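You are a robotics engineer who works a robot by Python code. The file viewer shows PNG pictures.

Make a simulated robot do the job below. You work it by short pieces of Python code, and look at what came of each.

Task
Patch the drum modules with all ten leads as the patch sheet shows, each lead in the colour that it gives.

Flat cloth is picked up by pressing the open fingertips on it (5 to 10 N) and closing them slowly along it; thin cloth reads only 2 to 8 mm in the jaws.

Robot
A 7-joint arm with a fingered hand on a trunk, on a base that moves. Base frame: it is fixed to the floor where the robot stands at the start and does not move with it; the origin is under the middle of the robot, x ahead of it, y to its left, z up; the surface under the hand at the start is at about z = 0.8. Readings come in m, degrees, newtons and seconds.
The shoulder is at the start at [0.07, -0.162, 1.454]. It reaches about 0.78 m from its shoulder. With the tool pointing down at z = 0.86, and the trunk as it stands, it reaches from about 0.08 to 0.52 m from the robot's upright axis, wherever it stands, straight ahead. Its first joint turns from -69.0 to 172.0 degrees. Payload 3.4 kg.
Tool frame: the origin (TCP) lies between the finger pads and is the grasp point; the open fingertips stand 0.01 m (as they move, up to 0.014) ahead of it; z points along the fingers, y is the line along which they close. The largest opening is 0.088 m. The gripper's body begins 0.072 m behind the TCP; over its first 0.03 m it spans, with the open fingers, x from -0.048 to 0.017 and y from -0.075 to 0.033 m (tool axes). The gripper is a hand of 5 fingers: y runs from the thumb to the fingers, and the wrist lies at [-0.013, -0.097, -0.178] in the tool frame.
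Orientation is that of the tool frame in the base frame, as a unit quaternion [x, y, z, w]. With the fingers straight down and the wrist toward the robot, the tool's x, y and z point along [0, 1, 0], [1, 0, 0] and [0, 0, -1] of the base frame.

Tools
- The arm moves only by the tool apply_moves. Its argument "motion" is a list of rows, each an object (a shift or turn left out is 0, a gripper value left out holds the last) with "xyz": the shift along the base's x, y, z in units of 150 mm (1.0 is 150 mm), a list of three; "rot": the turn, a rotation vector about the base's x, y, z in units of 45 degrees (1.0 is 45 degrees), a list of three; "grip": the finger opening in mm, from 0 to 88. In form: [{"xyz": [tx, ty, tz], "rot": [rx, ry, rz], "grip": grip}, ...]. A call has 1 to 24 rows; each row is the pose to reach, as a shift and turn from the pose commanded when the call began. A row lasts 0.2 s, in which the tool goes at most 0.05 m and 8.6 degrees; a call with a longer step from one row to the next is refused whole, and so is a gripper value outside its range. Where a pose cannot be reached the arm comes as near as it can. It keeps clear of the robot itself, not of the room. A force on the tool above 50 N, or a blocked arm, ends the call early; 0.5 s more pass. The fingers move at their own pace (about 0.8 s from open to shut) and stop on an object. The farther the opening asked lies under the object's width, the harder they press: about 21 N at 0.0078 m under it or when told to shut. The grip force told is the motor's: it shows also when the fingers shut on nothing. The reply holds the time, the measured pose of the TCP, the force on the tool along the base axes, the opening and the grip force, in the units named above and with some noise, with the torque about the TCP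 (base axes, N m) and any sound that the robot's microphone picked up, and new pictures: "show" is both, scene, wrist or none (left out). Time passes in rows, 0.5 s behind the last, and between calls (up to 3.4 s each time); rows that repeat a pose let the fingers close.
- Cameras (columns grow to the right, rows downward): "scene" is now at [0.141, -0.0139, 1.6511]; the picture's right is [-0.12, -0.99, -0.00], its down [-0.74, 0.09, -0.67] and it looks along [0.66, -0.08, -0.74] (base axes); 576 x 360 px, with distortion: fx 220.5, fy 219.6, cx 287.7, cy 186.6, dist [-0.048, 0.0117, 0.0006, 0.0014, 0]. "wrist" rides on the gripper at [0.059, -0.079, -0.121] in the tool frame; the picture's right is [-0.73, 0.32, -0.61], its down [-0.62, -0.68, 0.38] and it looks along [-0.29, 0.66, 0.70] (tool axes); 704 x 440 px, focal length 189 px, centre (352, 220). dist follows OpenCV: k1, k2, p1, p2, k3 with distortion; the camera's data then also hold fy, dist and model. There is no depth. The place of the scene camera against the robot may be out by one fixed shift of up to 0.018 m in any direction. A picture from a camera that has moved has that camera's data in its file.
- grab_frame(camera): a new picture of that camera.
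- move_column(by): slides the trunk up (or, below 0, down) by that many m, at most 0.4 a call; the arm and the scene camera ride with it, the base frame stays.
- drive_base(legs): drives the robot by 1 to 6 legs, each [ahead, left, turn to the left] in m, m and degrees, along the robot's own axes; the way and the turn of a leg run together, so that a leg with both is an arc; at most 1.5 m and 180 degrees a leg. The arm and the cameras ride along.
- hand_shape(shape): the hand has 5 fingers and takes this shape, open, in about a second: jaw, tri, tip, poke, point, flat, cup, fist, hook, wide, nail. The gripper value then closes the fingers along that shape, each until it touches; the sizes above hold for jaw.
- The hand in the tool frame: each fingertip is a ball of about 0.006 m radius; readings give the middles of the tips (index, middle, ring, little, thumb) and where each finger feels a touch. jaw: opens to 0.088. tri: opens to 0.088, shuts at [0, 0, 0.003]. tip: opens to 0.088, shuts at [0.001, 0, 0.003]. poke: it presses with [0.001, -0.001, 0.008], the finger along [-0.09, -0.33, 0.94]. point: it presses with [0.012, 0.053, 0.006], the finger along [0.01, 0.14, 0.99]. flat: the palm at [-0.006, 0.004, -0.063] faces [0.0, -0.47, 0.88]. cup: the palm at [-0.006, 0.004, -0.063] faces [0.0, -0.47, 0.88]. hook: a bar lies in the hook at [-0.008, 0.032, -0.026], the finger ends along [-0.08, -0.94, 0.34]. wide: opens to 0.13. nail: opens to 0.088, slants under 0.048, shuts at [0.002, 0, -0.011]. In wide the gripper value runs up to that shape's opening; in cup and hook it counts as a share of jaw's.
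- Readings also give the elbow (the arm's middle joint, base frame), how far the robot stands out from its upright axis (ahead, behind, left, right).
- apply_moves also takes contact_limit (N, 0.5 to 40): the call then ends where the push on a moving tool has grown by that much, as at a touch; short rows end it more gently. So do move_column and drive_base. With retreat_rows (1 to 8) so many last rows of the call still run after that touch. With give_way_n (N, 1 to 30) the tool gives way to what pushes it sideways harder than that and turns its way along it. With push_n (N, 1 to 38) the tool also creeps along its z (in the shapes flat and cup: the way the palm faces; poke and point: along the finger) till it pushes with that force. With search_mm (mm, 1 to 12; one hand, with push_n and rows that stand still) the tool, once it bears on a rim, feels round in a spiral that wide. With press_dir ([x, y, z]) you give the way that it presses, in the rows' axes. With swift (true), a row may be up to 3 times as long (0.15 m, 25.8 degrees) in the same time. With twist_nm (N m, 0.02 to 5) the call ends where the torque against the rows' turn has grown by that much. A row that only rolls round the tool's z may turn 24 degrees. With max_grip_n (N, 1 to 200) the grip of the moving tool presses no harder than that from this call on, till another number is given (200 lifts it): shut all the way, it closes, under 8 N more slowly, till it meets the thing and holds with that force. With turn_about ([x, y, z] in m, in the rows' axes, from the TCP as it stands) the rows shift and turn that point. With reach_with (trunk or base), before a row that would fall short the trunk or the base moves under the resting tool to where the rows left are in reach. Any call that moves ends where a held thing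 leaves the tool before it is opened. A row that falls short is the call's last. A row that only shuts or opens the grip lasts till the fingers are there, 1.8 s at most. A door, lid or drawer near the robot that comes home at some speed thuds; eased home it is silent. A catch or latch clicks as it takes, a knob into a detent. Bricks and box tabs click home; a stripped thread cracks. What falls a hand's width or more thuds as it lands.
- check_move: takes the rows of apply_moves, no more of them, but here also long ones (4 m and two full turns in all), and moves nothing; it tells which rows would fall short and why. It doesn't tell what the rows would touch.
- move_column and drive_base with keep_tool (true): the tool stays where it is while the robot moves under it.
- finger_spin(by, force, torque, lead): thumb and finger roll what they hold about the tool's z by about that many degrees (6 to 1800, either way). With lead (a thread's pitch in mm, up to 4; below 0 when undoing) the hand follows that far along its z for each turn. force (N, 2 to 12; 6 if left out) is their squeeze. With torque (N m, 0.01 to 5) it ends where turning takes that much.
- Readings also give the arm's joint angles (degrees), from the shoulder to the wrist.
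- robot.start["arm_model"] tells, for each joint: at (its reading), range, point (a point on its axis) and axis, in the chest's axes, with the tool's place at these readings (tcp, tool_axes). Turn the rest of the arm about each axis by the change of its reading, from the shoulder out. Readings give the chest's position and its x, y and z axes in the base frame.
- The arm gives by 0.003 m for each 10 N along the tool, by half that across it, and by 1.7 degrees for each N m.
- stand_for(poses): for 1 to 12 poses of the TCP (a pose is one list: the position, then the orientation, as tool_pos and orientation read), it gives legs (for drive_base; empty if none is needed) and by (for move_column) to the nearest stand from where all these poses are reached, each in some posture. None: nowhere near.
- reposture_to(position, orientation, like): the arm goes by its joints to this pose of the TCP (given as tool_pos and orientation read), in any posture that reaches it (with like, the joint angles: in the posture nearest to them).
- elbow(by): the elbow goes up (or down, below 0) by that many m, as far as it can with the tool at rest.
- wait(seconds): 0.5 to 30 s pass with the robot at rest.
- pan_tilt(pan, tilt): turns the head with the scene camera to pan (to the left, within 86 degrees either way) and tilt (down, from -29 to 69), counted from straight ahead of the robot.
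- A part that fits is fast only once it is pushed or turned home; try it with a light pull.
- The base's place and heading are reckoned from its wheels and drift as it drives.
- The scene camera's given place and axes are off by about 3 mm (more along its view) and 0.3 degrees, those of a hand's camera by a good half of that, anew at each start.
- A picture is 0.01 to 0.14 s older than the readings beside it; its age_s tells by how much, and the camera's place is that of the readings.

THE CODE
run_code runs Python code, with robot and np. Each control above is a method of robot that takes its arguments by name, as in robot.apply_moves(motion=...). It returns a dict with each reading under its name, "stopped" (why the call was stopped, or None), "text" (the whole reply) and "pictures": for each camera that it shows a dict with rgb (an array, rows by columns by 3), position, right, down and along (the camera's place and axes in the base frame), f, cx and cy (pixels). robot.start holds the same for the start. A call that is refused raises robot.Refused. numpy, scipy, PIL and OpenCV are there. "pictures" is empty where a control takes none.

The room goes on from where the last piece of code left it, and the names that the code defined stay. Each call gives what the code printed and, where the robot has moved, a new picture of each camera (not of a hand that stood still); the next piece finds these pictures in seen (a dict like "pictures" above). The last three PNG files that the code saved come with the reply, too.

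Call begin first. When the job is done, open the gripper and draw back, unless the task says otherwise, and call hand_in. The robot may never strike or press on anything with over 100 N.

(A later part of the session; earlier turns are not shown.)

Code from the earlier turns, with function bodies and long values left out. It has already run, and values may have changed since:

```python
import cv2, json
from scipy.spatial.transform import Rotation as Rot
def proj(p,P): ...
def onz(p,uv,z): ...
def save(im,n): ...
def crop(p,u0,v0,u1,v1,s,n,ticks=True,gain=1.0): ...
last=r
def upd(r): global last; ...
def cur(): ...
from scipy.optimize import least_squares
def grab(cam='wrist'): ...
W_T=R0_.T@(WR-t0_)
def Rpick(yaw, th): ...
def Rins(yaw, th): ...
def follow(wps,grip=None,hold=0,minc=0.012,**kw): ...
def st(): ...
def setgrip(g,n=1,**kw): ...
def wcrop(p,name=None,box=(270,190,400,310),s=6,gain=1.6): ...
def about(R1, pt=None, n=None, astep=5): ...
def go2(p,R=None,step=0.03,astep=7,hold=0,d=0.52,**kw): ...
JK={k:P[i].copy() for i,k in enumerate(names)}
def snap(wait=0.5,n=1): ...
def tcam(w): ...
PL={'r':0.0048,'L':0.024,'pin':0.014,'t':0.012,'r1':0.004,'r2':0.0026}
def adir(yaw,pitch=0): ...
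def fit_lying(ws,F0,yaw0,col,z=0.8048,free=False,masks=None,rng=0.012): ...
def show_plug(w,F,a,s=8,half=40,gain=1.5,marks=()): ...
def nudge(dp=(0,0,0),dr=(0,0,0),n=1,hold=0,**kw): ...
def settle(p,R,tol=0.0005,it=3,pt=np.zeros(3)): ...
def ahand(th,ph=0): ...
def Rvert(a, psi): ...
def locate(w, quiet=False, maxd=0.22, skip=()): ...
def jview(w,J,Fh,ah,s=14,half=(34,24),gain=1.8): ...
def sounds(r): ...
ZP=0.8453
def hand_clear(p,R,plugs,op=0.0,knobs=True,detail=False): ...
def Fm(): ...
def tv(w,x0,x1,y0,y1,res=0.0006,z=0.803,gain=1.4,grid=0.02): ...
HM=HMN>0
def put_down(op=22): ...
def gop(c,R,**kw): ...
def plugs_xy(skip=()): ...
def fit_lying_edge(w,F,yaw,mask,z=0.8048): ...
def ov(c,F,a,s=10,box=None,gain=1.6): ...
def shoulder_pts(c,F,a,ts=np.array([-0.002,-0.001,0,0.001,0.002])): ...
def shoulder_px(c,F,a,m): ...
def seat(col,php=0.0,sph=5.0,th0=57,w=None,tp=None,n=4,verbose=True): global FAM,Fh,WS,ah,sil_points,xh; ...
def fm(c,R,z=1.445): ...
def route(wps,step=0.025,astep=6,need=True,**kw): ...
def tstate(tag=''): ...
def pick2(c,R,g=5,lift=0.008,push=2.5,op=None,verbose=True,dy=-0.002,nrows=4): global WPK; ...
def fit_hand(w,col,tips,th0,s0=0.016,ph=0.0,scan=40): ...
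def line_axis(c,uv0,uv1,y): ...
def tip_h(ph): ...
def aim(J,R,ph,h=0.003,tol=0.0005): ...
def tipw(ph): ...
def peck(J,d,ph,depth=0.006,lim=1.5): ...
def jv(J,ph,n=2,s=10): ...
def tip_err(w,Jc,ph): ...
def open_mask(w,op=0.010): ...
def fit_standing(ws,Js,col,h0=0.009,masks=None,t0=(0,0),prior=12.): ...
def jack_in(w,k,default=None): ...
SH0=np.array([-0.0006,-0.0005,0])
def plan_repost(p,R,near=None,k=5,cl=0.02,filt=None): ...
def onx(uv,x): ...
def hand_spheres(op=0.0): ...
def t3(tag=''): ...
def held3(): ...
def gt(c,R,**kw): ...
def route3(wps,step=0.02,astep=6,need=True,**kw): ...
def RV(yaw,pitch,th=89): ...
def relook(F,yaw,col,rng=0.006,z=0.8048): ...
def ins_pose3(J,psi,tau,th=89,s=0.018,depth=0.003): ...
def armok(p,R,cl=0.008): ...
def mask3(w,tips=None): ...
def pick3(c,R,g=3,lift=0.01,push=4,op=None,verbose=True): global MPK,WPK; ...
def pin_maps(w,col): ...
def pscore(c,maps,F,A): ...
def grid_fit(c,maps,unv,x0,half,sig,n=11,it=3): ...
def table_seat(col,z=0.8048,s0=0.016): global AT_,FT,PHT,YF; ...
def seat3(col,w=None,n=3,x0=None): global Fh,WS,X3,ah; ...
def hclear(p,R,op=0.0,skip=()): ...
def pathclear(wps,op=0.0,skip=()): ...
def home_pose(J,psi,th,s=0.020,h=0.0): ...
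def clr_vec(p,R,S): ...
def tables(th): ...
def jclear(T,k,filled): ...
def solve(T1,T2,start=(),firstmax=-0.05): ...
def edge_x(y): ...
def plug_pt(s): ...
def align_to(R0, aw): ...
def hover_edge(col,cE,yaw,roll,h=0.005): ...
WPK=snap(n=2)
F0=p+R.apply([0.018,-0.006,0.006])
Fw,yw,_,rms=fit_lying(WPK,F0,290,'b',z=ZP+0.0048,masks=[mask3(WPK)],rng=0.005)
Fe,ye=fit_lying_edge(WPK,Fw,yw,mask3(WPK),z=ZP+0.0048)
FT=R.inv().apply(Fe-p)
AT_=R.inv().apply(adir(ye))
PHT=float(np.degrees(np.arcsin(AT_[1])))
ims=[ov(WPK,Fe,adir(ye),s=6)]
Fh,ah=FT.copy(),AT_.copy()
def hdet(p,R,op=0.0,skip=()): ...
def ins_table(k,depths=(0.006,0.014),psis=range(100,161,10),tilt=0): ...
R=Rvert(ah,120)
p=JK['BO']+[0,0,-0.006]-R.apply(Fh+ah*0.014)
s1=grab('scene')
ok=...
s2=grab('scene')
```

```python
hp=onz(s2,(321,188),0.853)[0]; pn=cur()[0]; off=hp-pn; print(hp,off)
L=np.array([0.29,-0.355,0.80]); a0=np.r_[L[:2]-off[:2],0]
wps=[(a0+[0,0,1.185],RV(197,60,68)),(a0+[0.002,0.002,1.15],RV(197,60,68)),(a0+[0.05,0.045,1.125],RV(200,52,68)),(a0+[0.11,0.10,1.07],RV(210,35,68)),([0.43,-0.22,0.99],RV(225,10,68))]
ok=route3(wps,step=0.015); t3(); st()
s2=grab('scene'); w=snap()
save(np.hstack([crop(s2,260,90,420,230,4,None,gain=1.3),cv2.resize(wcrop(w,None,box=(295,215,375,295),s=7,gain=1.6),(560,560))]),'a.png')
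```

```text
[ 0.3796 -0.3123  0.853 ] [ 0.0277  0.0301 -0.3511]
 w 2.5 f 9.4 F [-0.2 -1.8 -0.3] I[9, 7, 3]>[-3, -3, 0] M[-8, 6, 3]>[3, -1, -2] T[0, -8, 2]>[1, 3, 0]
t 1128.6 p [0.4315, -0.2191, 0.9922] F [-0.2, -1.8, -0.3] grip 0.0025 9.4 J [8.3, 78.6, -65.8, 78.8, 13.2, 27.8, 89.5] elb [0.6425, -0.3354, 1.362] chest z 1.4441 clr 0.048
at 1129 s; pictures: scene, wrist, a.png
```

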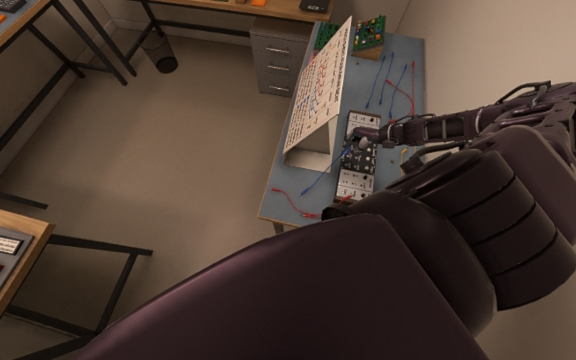

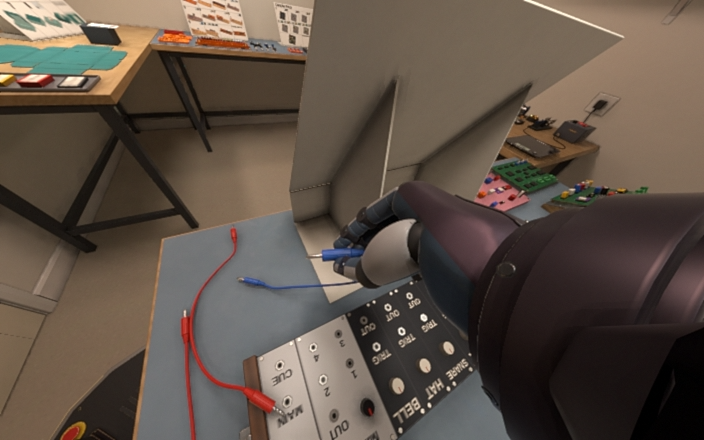

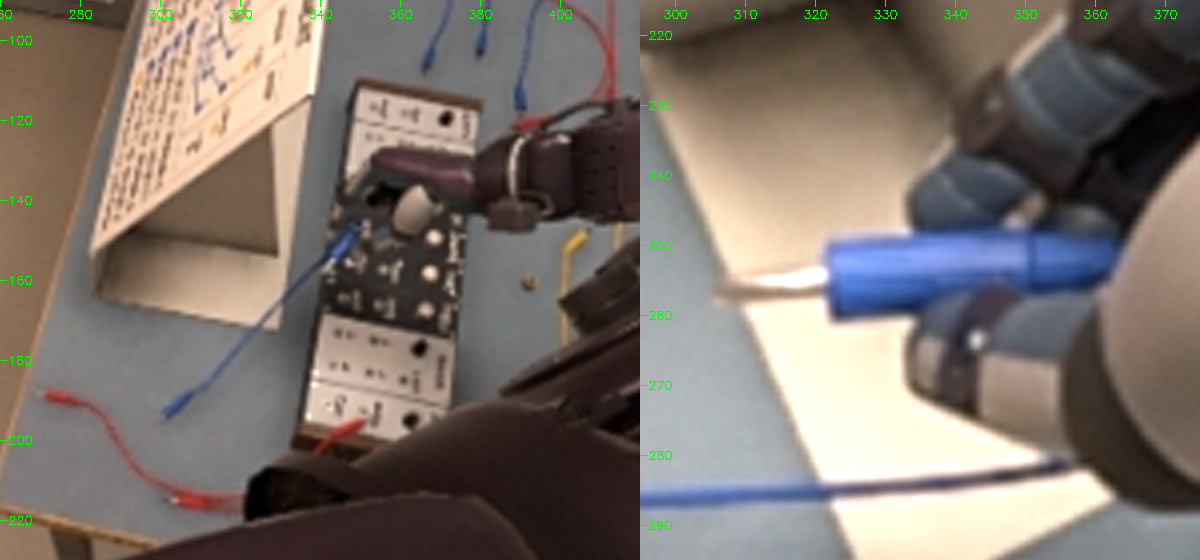

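```python
print(onz(s2,(303,193),0.805))
ah=ahand(40,-15); J=JK['BO']; Rf_=Rvert(ah,125)
wps=[([0.445,-0.205,0.96],RV(265,0,68)),(J+[0,0,0.07],Rf_)]
print(pathclear(wps))
ok=route3(wps,step=0.012,astep=5); t3(); st()
w=snap(n=3); s2=grab('scene'); sh=locate(w)
save(np.hstack([crop(s2,260,90,420,230,4,None,gain=1.3),cv2.resize(wcrop(w,None,box=(295,215,375,295),s=7,gain=1.8),(560,560))]),'a.png')
```

```text
[[ 0.3185 -0.3298  0.805 ]]
[(0.0405, 'sheet'), (0.0412, 'sheet')]
 w 2.5 f 9.4 F [ 0.2 -0.7 -0.4] I[9, 7, 3]>[-3, -3, 0] M[-8, 6, 3]>[4, -2, -2] T[-1, -8, 3]>[2, 3, 0]
t 1139.3 p [0.4641, -0.1882, 0.9166] F [0.2, -0.7, -0.4] grip 0.0025 9.4 J [-6.5, 71.4, -46.3, 61.0, 6.7, 59.4, -3.9] elb [0.6505, -0.354, 1.2429] chest z 1.3617 clr 0.085 
  panel shift [-0.79 -0.53  0.54] n 12 res 0.06
at 1142 s; pictures: scene, wrist, a.png
```

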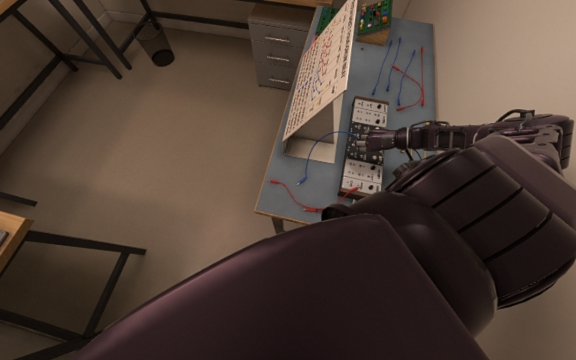

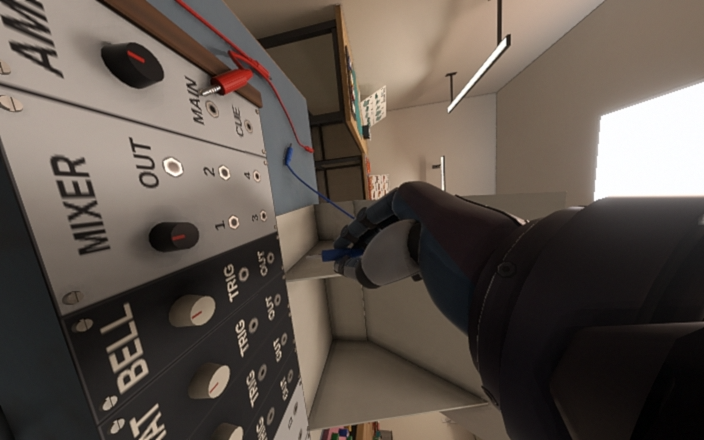

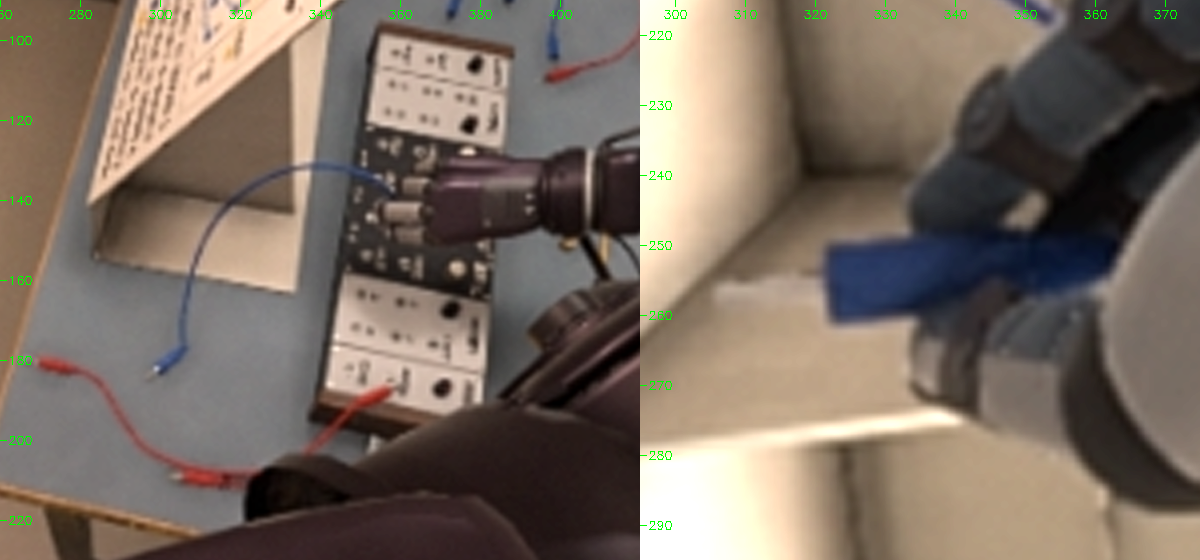

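```python
src='''
def touch_mean(n=6):
    T=[];C=[]
    for i in range(n):
        upd(robot.wait(seconds=0.5)); t=last.get('touch') or [None]*5
        T.append(np.array(last['fingertips'])[[0,1,4]]); C.append([t[k] if t[k] is not None else [np.nan]*3 for k in (0,1,4)])
    return np.mean(T,0),np.nanmean(np.array(C,float),0)
def rad_at(s): return np.where(s<PL['L'],PL['r'],PL['r1']+(PL['r2']-PL['r1'])*(s-PL['L'])/PL['t'])
def seat_pts(w,tip,front,shoulder,CP,x0=(15,-5,12,40,-15),ph0=None):
    c=tcam(w); un=lambda x:(np.array(x[:3])/1000,ahand(x[3],x[4]))
    def f(x):
        F,a=un(x); uv=proj(c,[F+a*PL['pin'],F,F-a*PL['L']]); out=[(uv[0]-tip)/0.4,(uv[1]-front)/0.4]
        if shoulder is not None: out.append((uv[2]-shoulder)/0.6)
        for q in CP:
            if np.isnan(q[0]): continue
            s=-(q-F)@a; out.append([(np.linalg.norm(q-F+a*s)-float(rad_at(s))+0.0003)/0.0006])
        if ph0 is not None: out.append([(x[4]-ph0[0])/ph0[1]])
        return np.concatenate(out)
    s=least_squares(f,np.array(x0,float)); cov=np.linalg.inv(s.jac.T@s.jac); F,a=un(s.x)
    print('  seat',np.round(s.x,1),'+-',np.round(np.sqrt(np.diag(cov)),1),'res',np.round(s.fun,1),'tip',np.round((F+a*PL['pin'])*1000,1))
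    return F,a,s.x
'''
open('lib31.py','w').write(src); exec(src)
TM,CP=touch_mean(8); print(np.round(TM*1000,1),np.round(CP*1000,1))
Fh,ah,x5=seat_pts(w,(305.3,256.8),(321.9,255.3),(351,252.3),CP)
save(ov(tcam(w),Fh,ah,s=10,gain=2),'a.png')
```

```text
[[ 8.8  6.8  3.2]
 [-8.2  5.5  2.9]
 [-0.7 -7.6  2.7]] [[ 5.9  4.1  2.9]
 [-3.8  4.   1. ]
 [ 1.1 -5.   1.8]]
  seat [ 15.1  -6.4  12.3  48.7 -23.4] +- [0.4 0.7 1.3 3.4 2.3] res [-0.6  0.   0.6  0.4  0.2  1.4 -0.   0.7  2.3] tip [ 24.8 -11.9  20.7]
at 1153 s; pictures: scene, wrist, a.png
```

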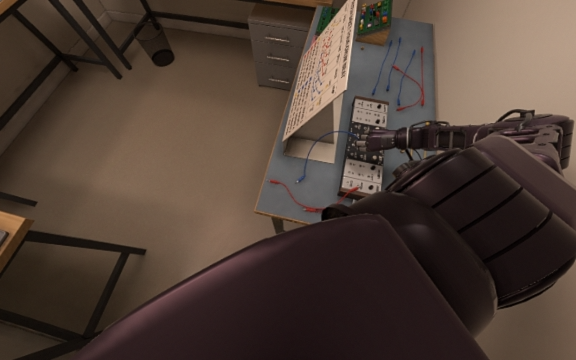

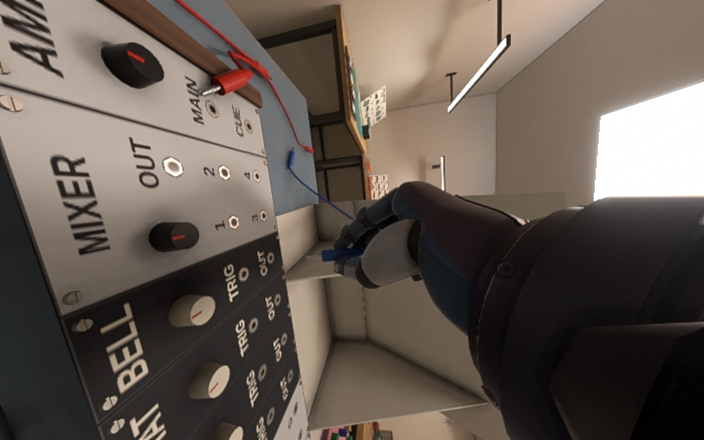

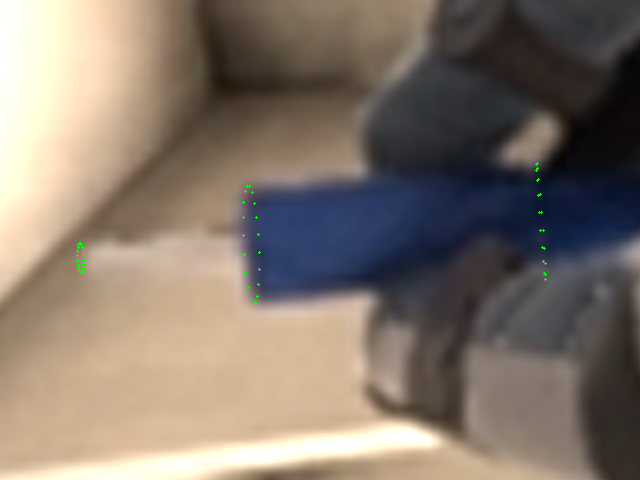

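```python
ins_table('BO')
src='''
def tip_pose(Jc,R,h): return Jc+[0,0,h]-R.apply(Fh+ah*PL['pin'])
def tip_off(w,Jc):
    p,R=w['tool']; return Jc-(p+R.apply(Fh+ah*PL['pin']))
def hover(k,psi,h=0.004):
    R=Rvert(ah,psi); p=tip_pose(JK[k]+SH0,R,h)
    if np.linalg.norm(cur()[0]-p)>0.012: go2(p+[0,0,0.008],R,step=0.012,astep=5)
    go2(p,R,step=0.006); settle(p,R,tol=0.001,it=1)
    w=snap(n=3); Jc=jack_in(w,k); e=tip_off(w,Jc); print('  to jack',np.round(e*1000,1))
    return e,w,Jc
'''
open('lib32.py','w').write(src); exec(src)
e,w,Jc=hover('BO',122); t3(); st()
save(jview(w,Jc,Fh,ah,s=12,half=(36,26)),'a.png')
```

```text
BO 0.006 100:10cas/35 110:15tip/32 120:15tip/29 130:15tip/18 140:15tip/6 150:15tip/-1 160:15tip/-1
BO 0.014 100:2cas/34 110:7tip/33 120:7tip/30 130:7tip/18 140:7tip/6 150:7tip/-1 160:7tip/-1
  panel shift [-1.26  0.19 -0.51] n 7 res 0.08
  to jack [ 0.4  0.6 -4.4]
 w 2.5 f 10.1 F [ 0.4  0.4 -0.4] I[9, 7, 3]>[-3, -2, 0] M[-8, 6, 3]>[4, -2, -2] T[-1, -8, 3]>[2, 3, 0]
t 1165.2 p [0.4606, -0.1857, 0.8836] F [0.2, 0.6, -0.4] grip 0.0025 10.1 J [-12.9, 69.0, -40.4, 59.6, 17.7, 67.1, -10.7] elb [0.6535, -0.3716, 1.1797] chest z 1.3076 clr 0.082
at 1167 s; pictures: scene, wrist, a.png
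```

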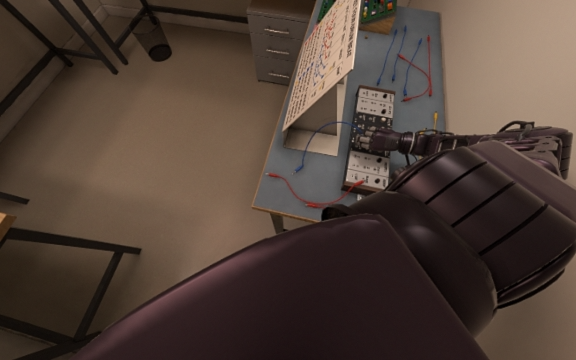

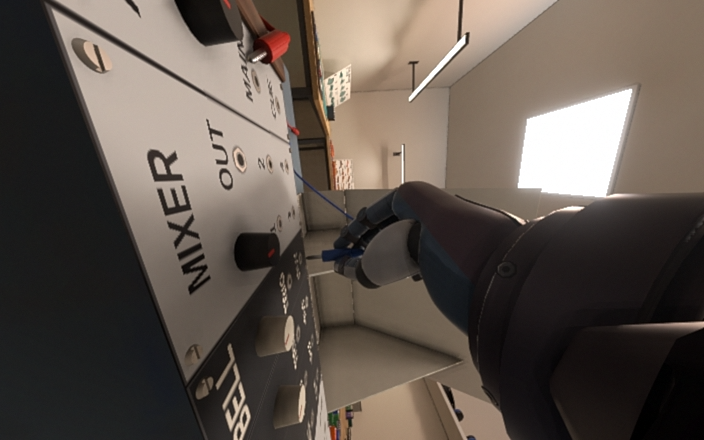

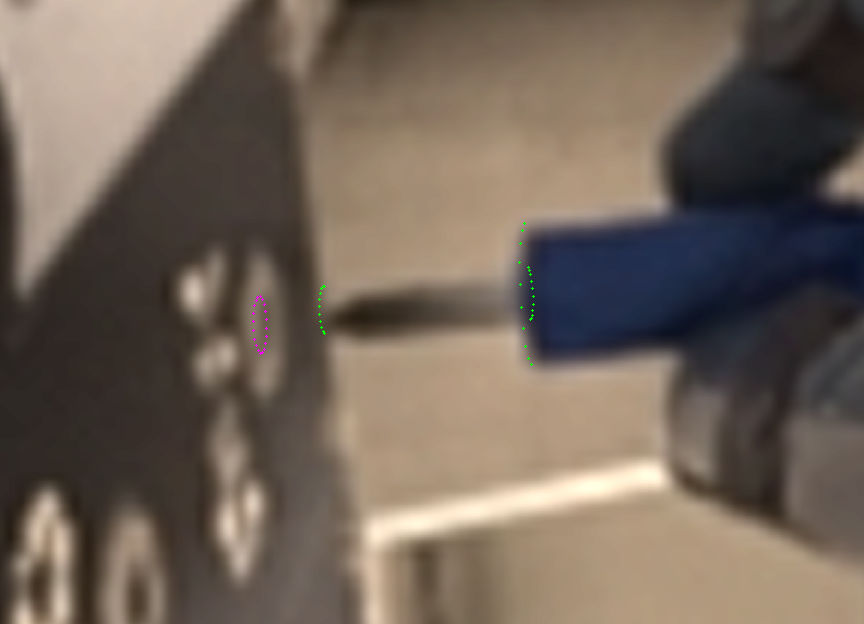

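```python
src='''
def pecks(e,w,offs=((0,0),(1.7,0),(-1.7,0),(3.4,0),(-3.4,0)),h=0.002,depth=0.005,lim=1.5):
    # e: vector from the tip to the jack in picture w; returns depth reached and offset
    p0,R0=w['tool']; u=p0+R0.apply(Fh+ah*PL['pin'])-w['position']; u[2]=0; u/=np.linalg.norm(u); v=np.cross([0,0,1.],u)
    nudge(e+[0,0,h],n=2,hold=1); prev=np.zeros(3); zs=np.mean([upd(robot.wait(seconds=0.5))['tool_pos'][2] for i in range(2)])
    for o in offs:
        d=(u*o[0]+v*o[1])/1000
        if np.linalg.norm(d-prev)>0: nudge(d-prev+[0,0,zs-cur()[0][2]],hold=2)
        prev=d
        r=nudge([0,0,-(h+depth)],n=7,contact_limit=lim); s_=r['stopped']; nudge(hold=2)
        dp=zs-cur()[0][2]-h; print('  peck',o,'depth %.1f'%(dp*1000),'F',Fm(),'stopped' if s_ else 'free')
        if dp>0.002 or not held3(): return dp,o
        nudge([0,0,zs-cur()[0][2]],n=2,hold=1)
    return None,None
def push_home(maxd,fmax=10.5,step=0.001,verbose=True):
    z0=cur()[0][2]; snapd=False
    for i in range(20):
        f=Fm(); r=nudge(np.r_[np.clip(f[:2]*0.0004,-0.0007,0.0007),-step],hold=3); sd=[l for l in sounds(r) if 'heard' in l]
        if verbose: print('   dz %.1f'%((z0-cur()[0][2])*1000),'F',np.round(Fm(),1),'w',last['grip_width'],sd or '')
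        snapd|=any('snap' in l or 'click' in l for l in sd)
        if Fm()[2]>fmax or not held3() or z0-cur()[0][2]>maxd or (snapd and Fm()[2]>7): break
    return snapd
'''
open('lib33.py','w').write(src); exec(src)
dp,o=pecks(e,w); t3()
save(wcrop(snap(n=2),None,box=(290,225,370,285),s=8,gain=2),'a.png')
```

```text
peck (0, 0) depth 2.7 F [-0.13 -0.21 -0.51] stopped
 w 2.5 f 10.0 F [-0.1 -0.2 -0.5] I[8, 7, 5]>[-1, -4, -2] M[-8, 6, 3]>[3, -1, -3] T[-1, -8, 3]>[2, 3, 0]
at 1179 s; pictures: scene, wrist, a.png
```

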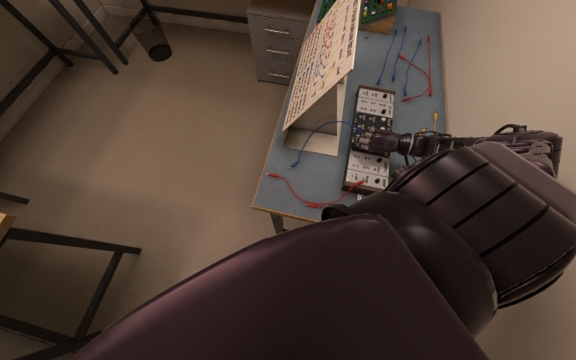

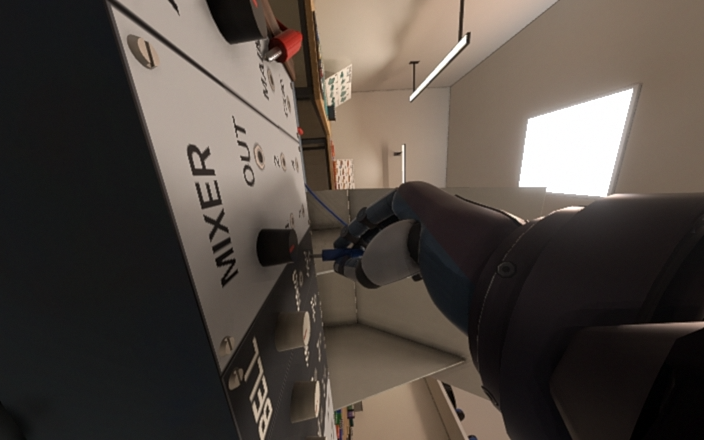

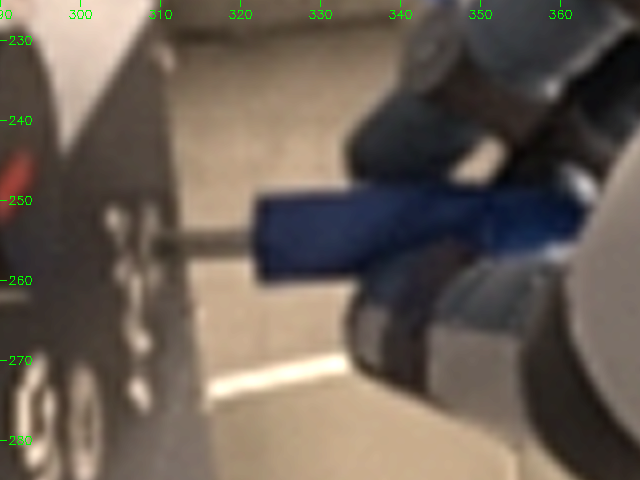

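```python
ok=push_home(0.015); t3(); st()
save(wcrop(snap(n=2),None,box=(290,225,370,285),s=8,gain=2),'a.png')
```

```text
dz 1.1 F [ 0.  -0.2  1.2] w 0.002 
   dz 1.4 F [-0.4  0.2  1.5] w 0.0 
 w 0.0 f 7.0 F [-0.4  0.2  1.5] I[6, 3, 4]>[1, -1, -6] M[-7, 3, 2] T[1, -2, 1]
t 1185.8 p [0.4613, -0.1848, 0.8752] F [-0.7, 1.3, 2.3] grip 0.0 7.0 J [-10.8, 66.7, -41.1, 56.2, 15.8, 68.3, -9.9] elb [0.6496, -0.3698, 1.1646] chest z 1.308 clr 0.085
at 1188 s; pictures: scene, wrist, a.png
```

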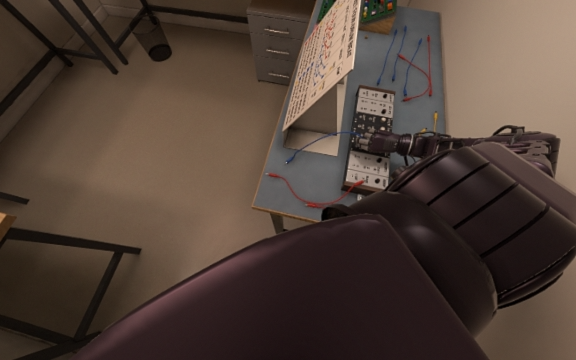

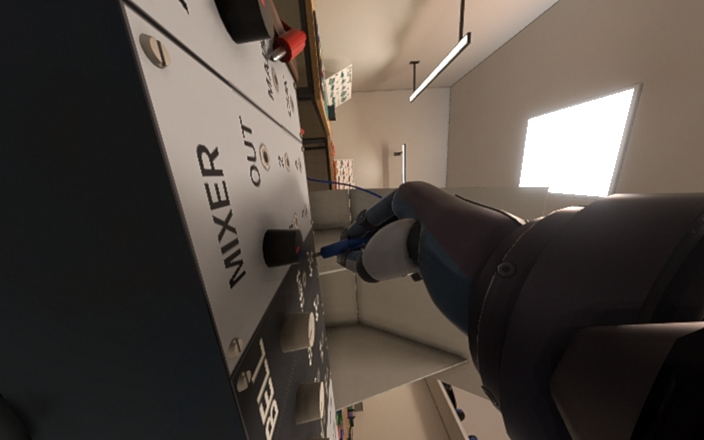

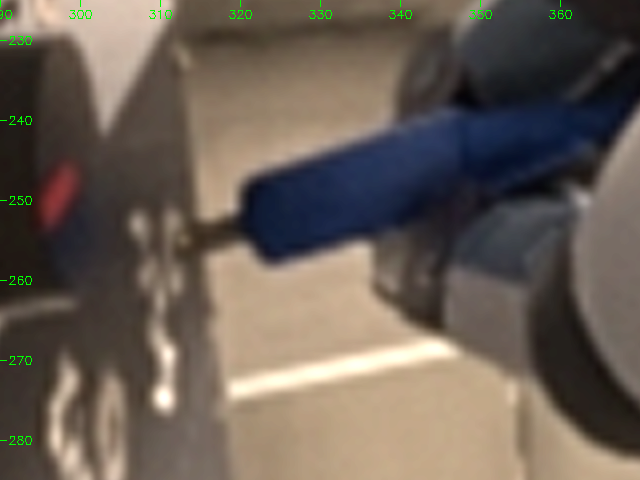

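```python
ims=[]
setgrip(8); t3(); ims.append(wcrop(snap(n=2),None,box=(295,222,375,282),s=6,gain=2))
setgrip(22); t3(); w=snap(n=3); ims.append(wcrop(w,None,box=(295,222,375,282),s=6,gain=2))
s2=grab('scene'); ims.append(cv2.resize(crop(s2,320,110,400,170,6,None,gain=1.5),(480,360)))
save(np.hstack(ims),'a.png')
```

```text
w 7.2 f 0.1 F [-0.3  0.1  0.2] I[6, 10, 3] M[-7, 10, 3] T[-1, -10, 3]
 w 20.2 f 0.1 F [0.1 0.1 0.4] I[7, 16, 3] M[-6, 17, 3] T[0, -17, 3]
at 1199 s; pictures: scene, wrist, a.png
```

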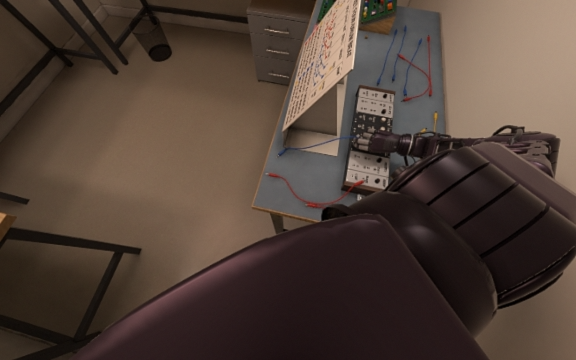

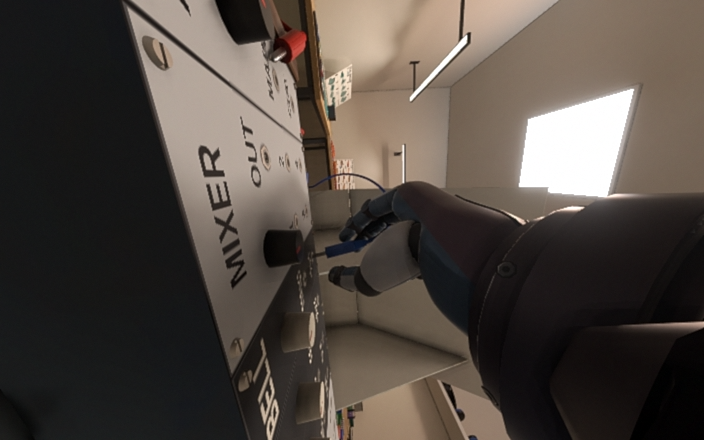

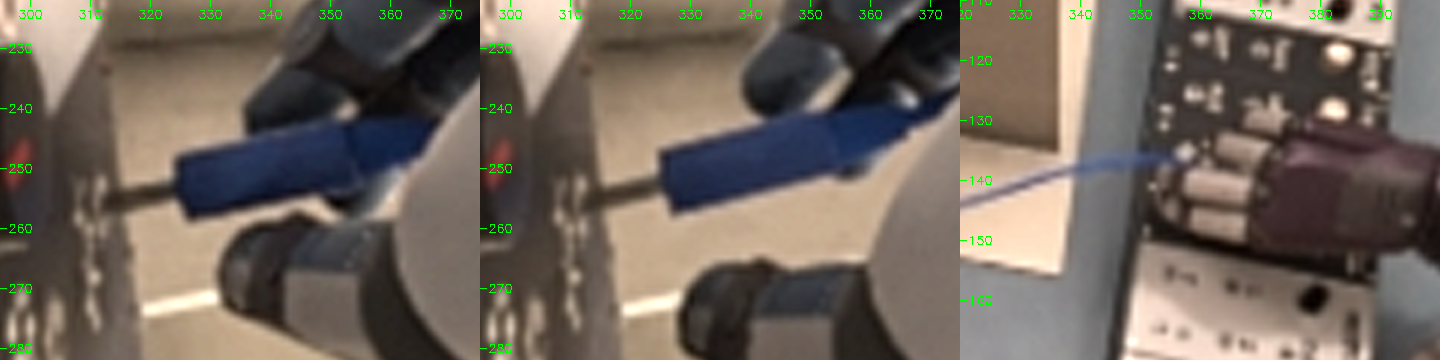

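```python
w1=w; J1=jack_in(w1,'BO')
p,R=cur(); piv=J+np.array([-0.002,-0.006,0.028]); pt=R.inv().apply(piv-p)
nudge([-0.002,-0.005,0.002],n=2); p,R=cur(); pt=R.inv().apply(piv-p)
follow(about(Rot.from_euler('z',-28,degrees=True)*R,pt=pt,astep=4)); w2=snap(n=3); J2=jack_in(w2,'BO'); t3()
xs,ims,(Fs,as_)=fit_standing([w1,w2],[J1,J2],'b',masks=[mask3(w1),mask3(w2)],t0=(-5,-14),prior=20)
save(np.hstack(ims),'a.png')
```

```text
panel shift [-0.85 -0.51 -1.1 ] n 2 res 0.08
  panel shift [0.01 0.13 0.57] n 6 res 0.07
 w 20.3 f 0.2 F [-0.1  0.2 -0.2] I[7, 16, 3] M[-6, 17, 3] T[0, -17, 3]
  standing: lean x 5.8 y -13.7 front h 12.8
at 1207 s; pictures: scene, wrist, a.png
```

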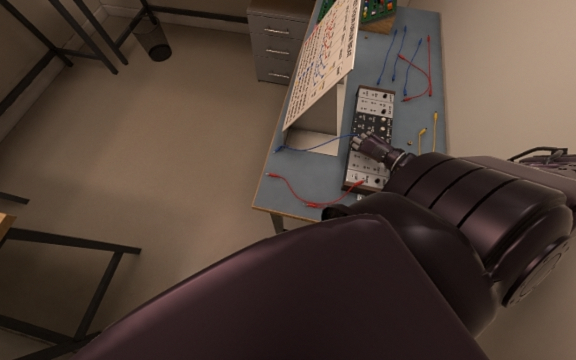

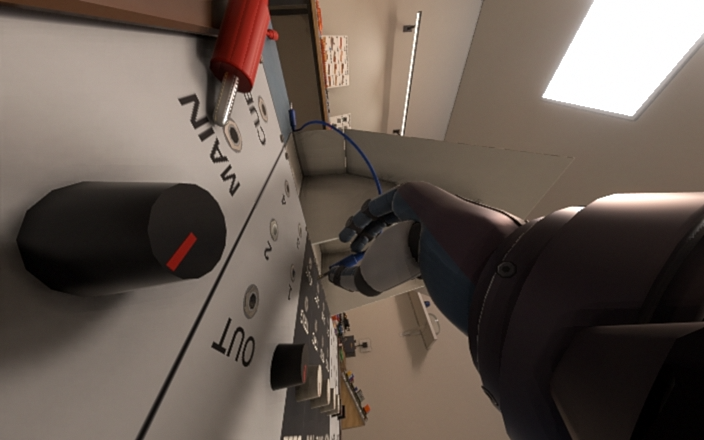

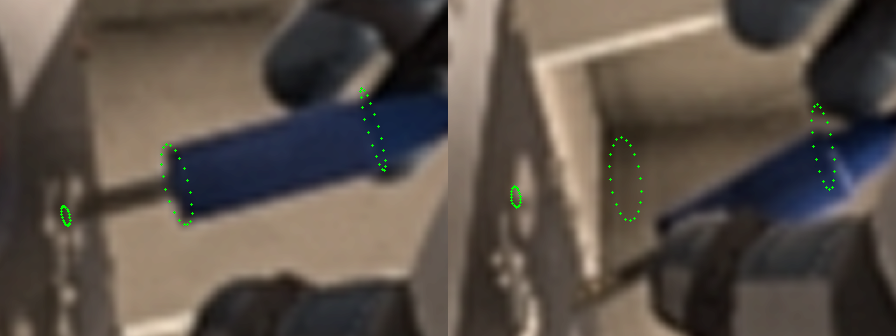

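```python
print(hdet(*cur(),0.006))
nudge([0,0,0.012],n=3); nudge(-adir(94)*0.015+[0,0,0.03],n=4)
upd(robot.wait(seconds=1))
route3([([0.45,-0.24,0.95],Rins(100,25)),([0.42,-0.25,0.95],RV(255,0,80))],need=False); st()
w=snap(n=2); s=grab('scene')
save(np.hstack([crop(s,260,90,420,230,4,None,gain=1.3),crop(w,200,120,480,400,2,None,gain=1.5)]),'a.png')
```

```text
{'knob': np.float64(0.01697067592500123), 'case': np.float64(0.012096845696929055), 'sheet': np.float64(0.07327536153937485), 'wall': np.float64(0.13478468609339028), 'tips': np.float64(0.016185505892461934), 'table': np.float64(0.057396845696929044)}
t 1218.0 p [0.4186, -0.25, 0.9529] F [-0.7, 1.1, -0.5] grip 0.0205 0.1 J [41.5, 75.8, -105.1, 85.8, 15.2, 15.8, 56.4] elb [0.6155, -0.3095, 1.3667] chest z 1.4423 clr 0.067 
at 1221 s; pictures: scene, wrist, a.png
```

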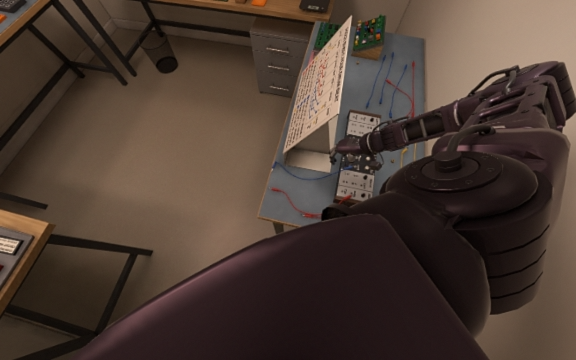

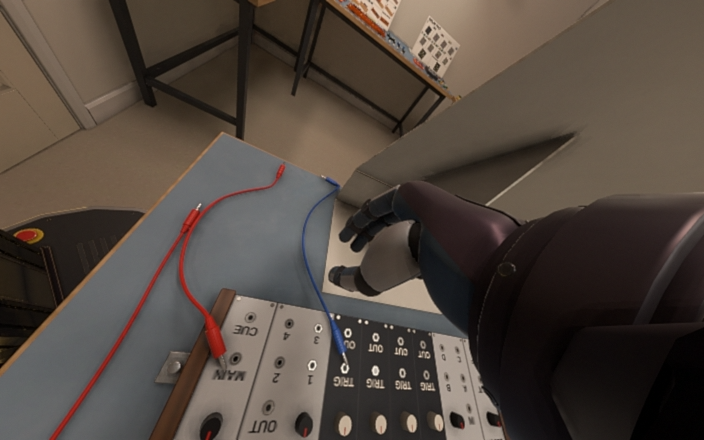

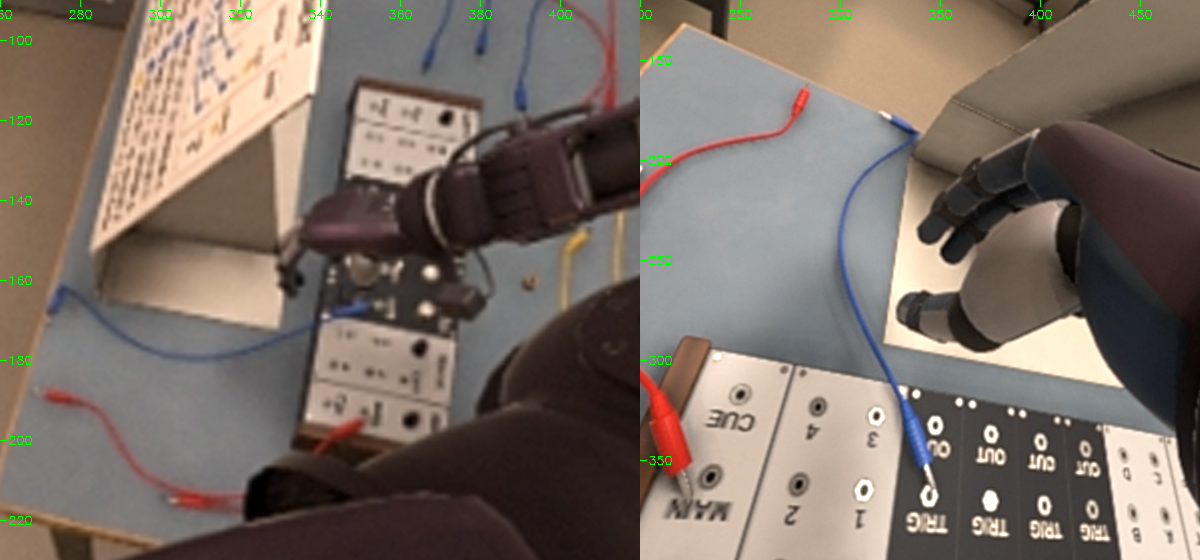

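```python
go2([0.46,-0.24,0.95],Rpick(215,85)); upd(robot.hand_shape(shape='nail')); setgrip(20,n=2)
gop([0.485,-0.205,0.905],Rpick(200,85)); st(); w=snap(n=2); sh=locate(w)
Fp,yawp,pit,rms=fit_lying(w,[0.478,-0.19],15,'b',z=ZP+0.0048,masks=[HM],rng=0.012); print(Fp,yawp,rms)
save(np.hstack([show_plug(w,Fp,adir(yawp),s=6),cv2.resize(tv(w,0.42,0.54,-0.26,-0.14,res=0.0003,z=ZP),(480,480))]),'a.png')
```

```text
t 1230.6 p [0.4846, -0.201, 0.8939] F [-0.4, -0.6, 0.2] grip 0.0196 0.1 J [-25.4, 40.7, 2.9, 79.6, 35.1, -22.4, 23.3] elb [0.6446, -0.4726, 1.2237] chest z 1.4449 clr 0.090 
  panel shift [-0.64  0.77  0.19] n 7 res 0.04
[ 0.4798 -0.1938  0.8501] 29.17348651325627 0.13926012123523
at 1231 s; pictures: scene, wrist, a.png
```

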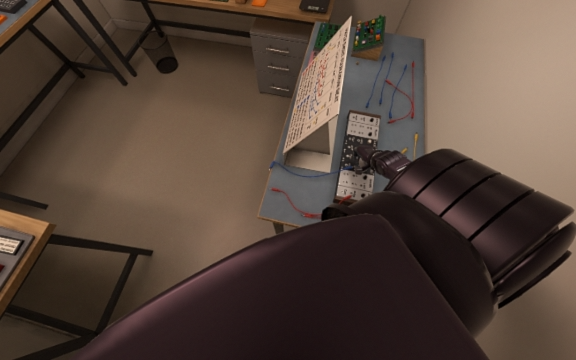

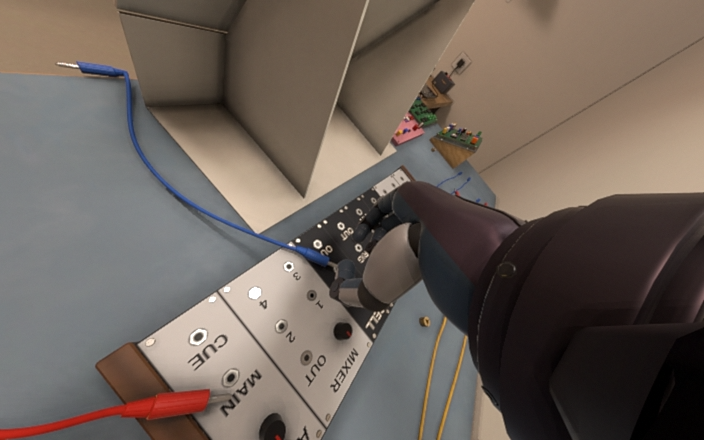

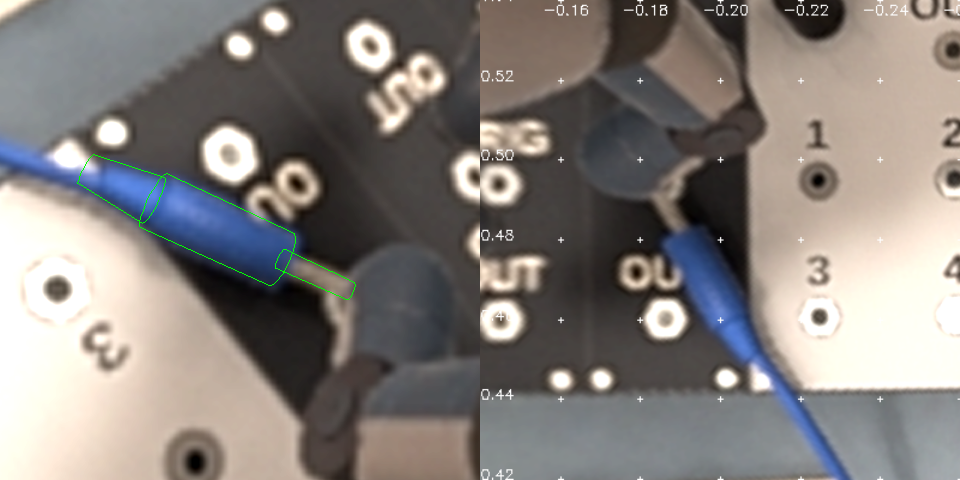

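```python
R=Rpick(yawp+180,88); c=Fp-adir(yawp)*0.013
ok=pick2(c,R,g=5,push=3,lift=0.02); 
if ok:
    ok=route([([0.50,-0.29,0.895],Rpick(190,88)),([0.57,-0.362,0.87],Rpick(172,88)),([0.61,-0.36,0.83],Rpick(172,88))],step=0.015); tstate()
w=snap(); s=grab('scene'); st()
```

```text
down -0.6 w 20.3 f 0.1 Fz 2.4 sep 34.2 I[  2.2  16.1 -11.5] T[  1.7 -18.1 -11.9] t0[ 2.1 -1.2  6.7]
  shut -0.2 w 6.5 f 5.5 Fz 3.3 sep 18.4 I[  2.9   7.8 -10.8] T[  1.6 -10.5 -11.9] t0[ 0.2 -2.3  2.3] t4[0.5 6.3 1.2]
  lift w 6.1 f 4.5 Fz -0.1 sep 19.1 I[ 3.   8.4 -9.8] T[  1.6 -10.5 -11.9] t0[ 0.8 -3.7 -0.1] t4[1.6 5.1 0.4]
 w 6.5 f 4.9 Fz 0.4 sep 17.9 I[  3.3   7.6 -10.5] T[  3.8 -10.2 -12.5] t0[ 0.  -4.3  1.1] t4[-0.7  4.8  2.2]
t 1248.7 p [0.6145, -0.3573, 0.819] F [-0.6, 0.4, 0.2] grip 0.0065 4.4 J [-37.7, 9.6, 28.1, 73.8, 10.0, -11.7, 32.0] elb [0.607, -0.6344, 1.1891] chest z 1.4451 clr 0.128
at 1249 s; pictures: scene, wrist
```

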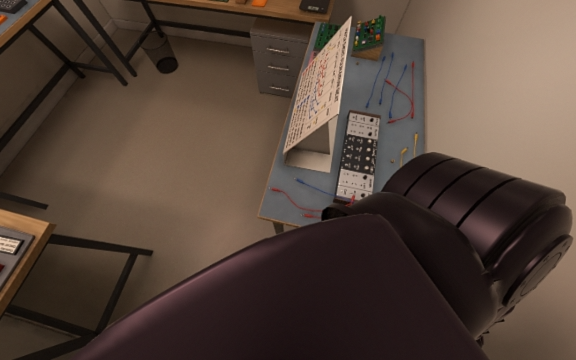

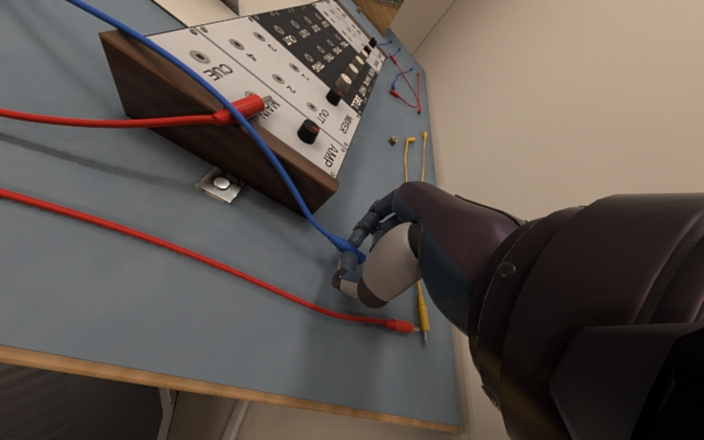

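```python
nudge([0,0,-0.012],n=2); put_down(22)
Hx=onz(s,(299,181),0.805)[0]; print(Hx)
route([([0.56,-0.34,0.91],Rpick(172,85)),([0.42,-0.31,0.91],Rpick(170,70)),(np.r_[Hx[:2]+[0.05,-0.012],0.85],Rpick(168,62))],need=False); st()
F,yaw,w=relook(Hx[:2],165,'b',rng=0.02)
save(np.hstack([show_plug(w,F,adir(yaw),s=6),cv2.resize(tv(w,0.22,0.42,-0.40,-0.20,res=0.0004),(480,480))]),'a.png')
```

```text
[ 0.2922 -0.2844  0.805 ]
t 1259.5 p [0.3405, -0.2932, 0.8422] F [0.6, 0.6, 0.1] grip 0.0224 0.0 J [-17.5, -1.3, 18.9, 78.3, -2.4, -16.6, 50.7] elb [0.4956, -0.6048, 1.1441] chest z 1.4465 clr 0.120 
  plug [ 0.2991 -0.2802  0.8048] yaw 161.3 rms 0.20
at 1260 s; pictures: scene, wrist, a.png
```

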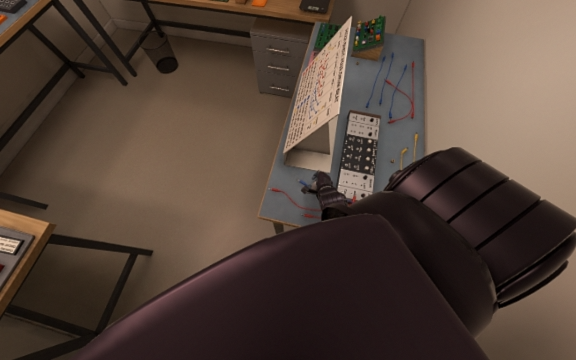

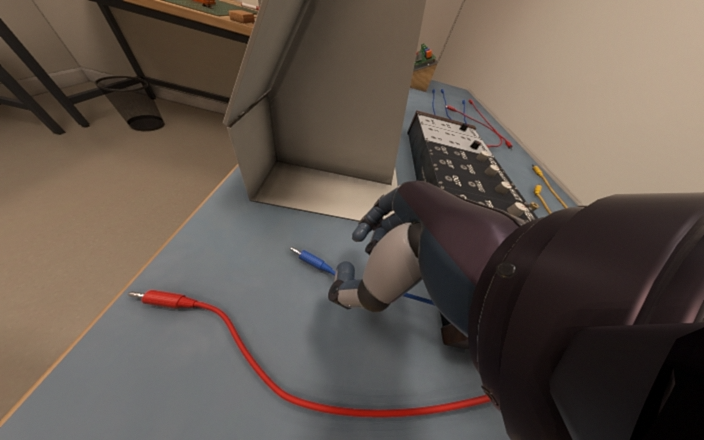

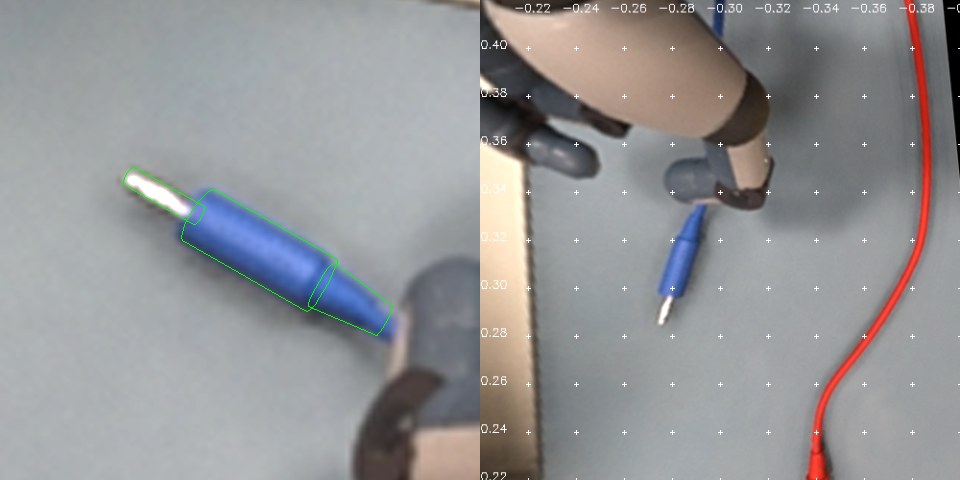

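```python
ims=[]
for th,s_ in ((60,0.017),(68,0.017),(62,0.0265)):
    R=Rpick(yaw,th); c=F-adir(yaw)*s_; print('theta',th,'s',s_)
    ok=pick2(c,R,push=3,lift=0.006,dy=0.0,verbose=False); tstate('  lift')
    if ok: im=seat('b',php=0,sph=2,th0=th,n=2); ims.append(cv2.resize(im,(480,360))); tstate('  later')
    put_down(); nudge(-adir(yaw)*0.012); F,yaw,w=relook(F,yaw,'b')
save(np.hstack(ims),'a.png')
```

```text
theta 60 s 0.017
  lift w 3.8 f 3.1 Fz -0.1 sep 18.4 I[  3.3   6.  -10.2] T[  1.7 -12.3 -11.7] t0[-0.8 -4.   1.1] t4[-0.9  5.7  1.2]
  tip says -13.5 (bg noise 3.0), shoulder says -14.0 (n 0); seat: theta 59.7 front 14.7 out 1.1 phi -0.2 tip [ 0.0267 -0.0033  0.0044]
  later w 3.8 f 3.4 Fz -0.3 sep 18.4 I[  3.3   6.  -10.2] T[  1.7 -12.3 -11.7] t0[-0.9 -4.2  0.9] t4[0.  5.4 1.7]
  plug [ 0.3027 -0.2818  0.8048] yaw 159.6 rms 0.19
theta 68 s 0.017
  lift w 4.0 f 3.0 Fz 0.1 sep 17.7 I[ 3.2  6.  -9.8] T[  1.5 -11.5 -11.9] t0[-0.2 -3.9  0.4] t4[0.3 2.8 1.6]
  tip says -10.0 (bg noise 1.3), shoulder says 2.0 (n 1); seat: theta 63.0 front 19.1 out 1.4 phi -1.2 tip [ 0.0312 -0.0035  0.0055]
  later w 4.0 f 3.1 Fz -0.0 sep 17.7 I[ 3.2  6.  -9.8] T[  1.5 -11.5 -11.9] t0[-1.4 -3.6  1.8] t4[0.7 3.7 2. ]
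  plug [ 0.3035 -0.2843  0.8048] yaw 163.2 rms 0.23
theta 62 s 0.0265
  lift w 0.2 f 3.6 Fz -0.0 sep 15.0 I[  3.7   2.  -10.7] T[  2.3 -12.9 -10.1] t0[ 0.9 -3.1  4.5] t4[2.3 2.9 2.1]
  tip says -14.0 (bg noise 0.0), shoulder says -14.0 (n 0); seat: theta 51.8 front 21.8 out 0.1 phi 0.0 tip [ 0.031  -0.0054  0.0119]
  later w 0.2 f 2.9 Fz 0.1 sep 15.0 I[  3.7   2.  -10.7] T[  2.3 -12.9 -10.1] t0[ 1.6 -3.6  4.3] t4[2.7 2.9 1.9]
  plug [ 0.3001 -0.2865  0.8048] yaw 169.4 rms 0.22
at 1317 s; pictures: scene, wrist, a.png
```

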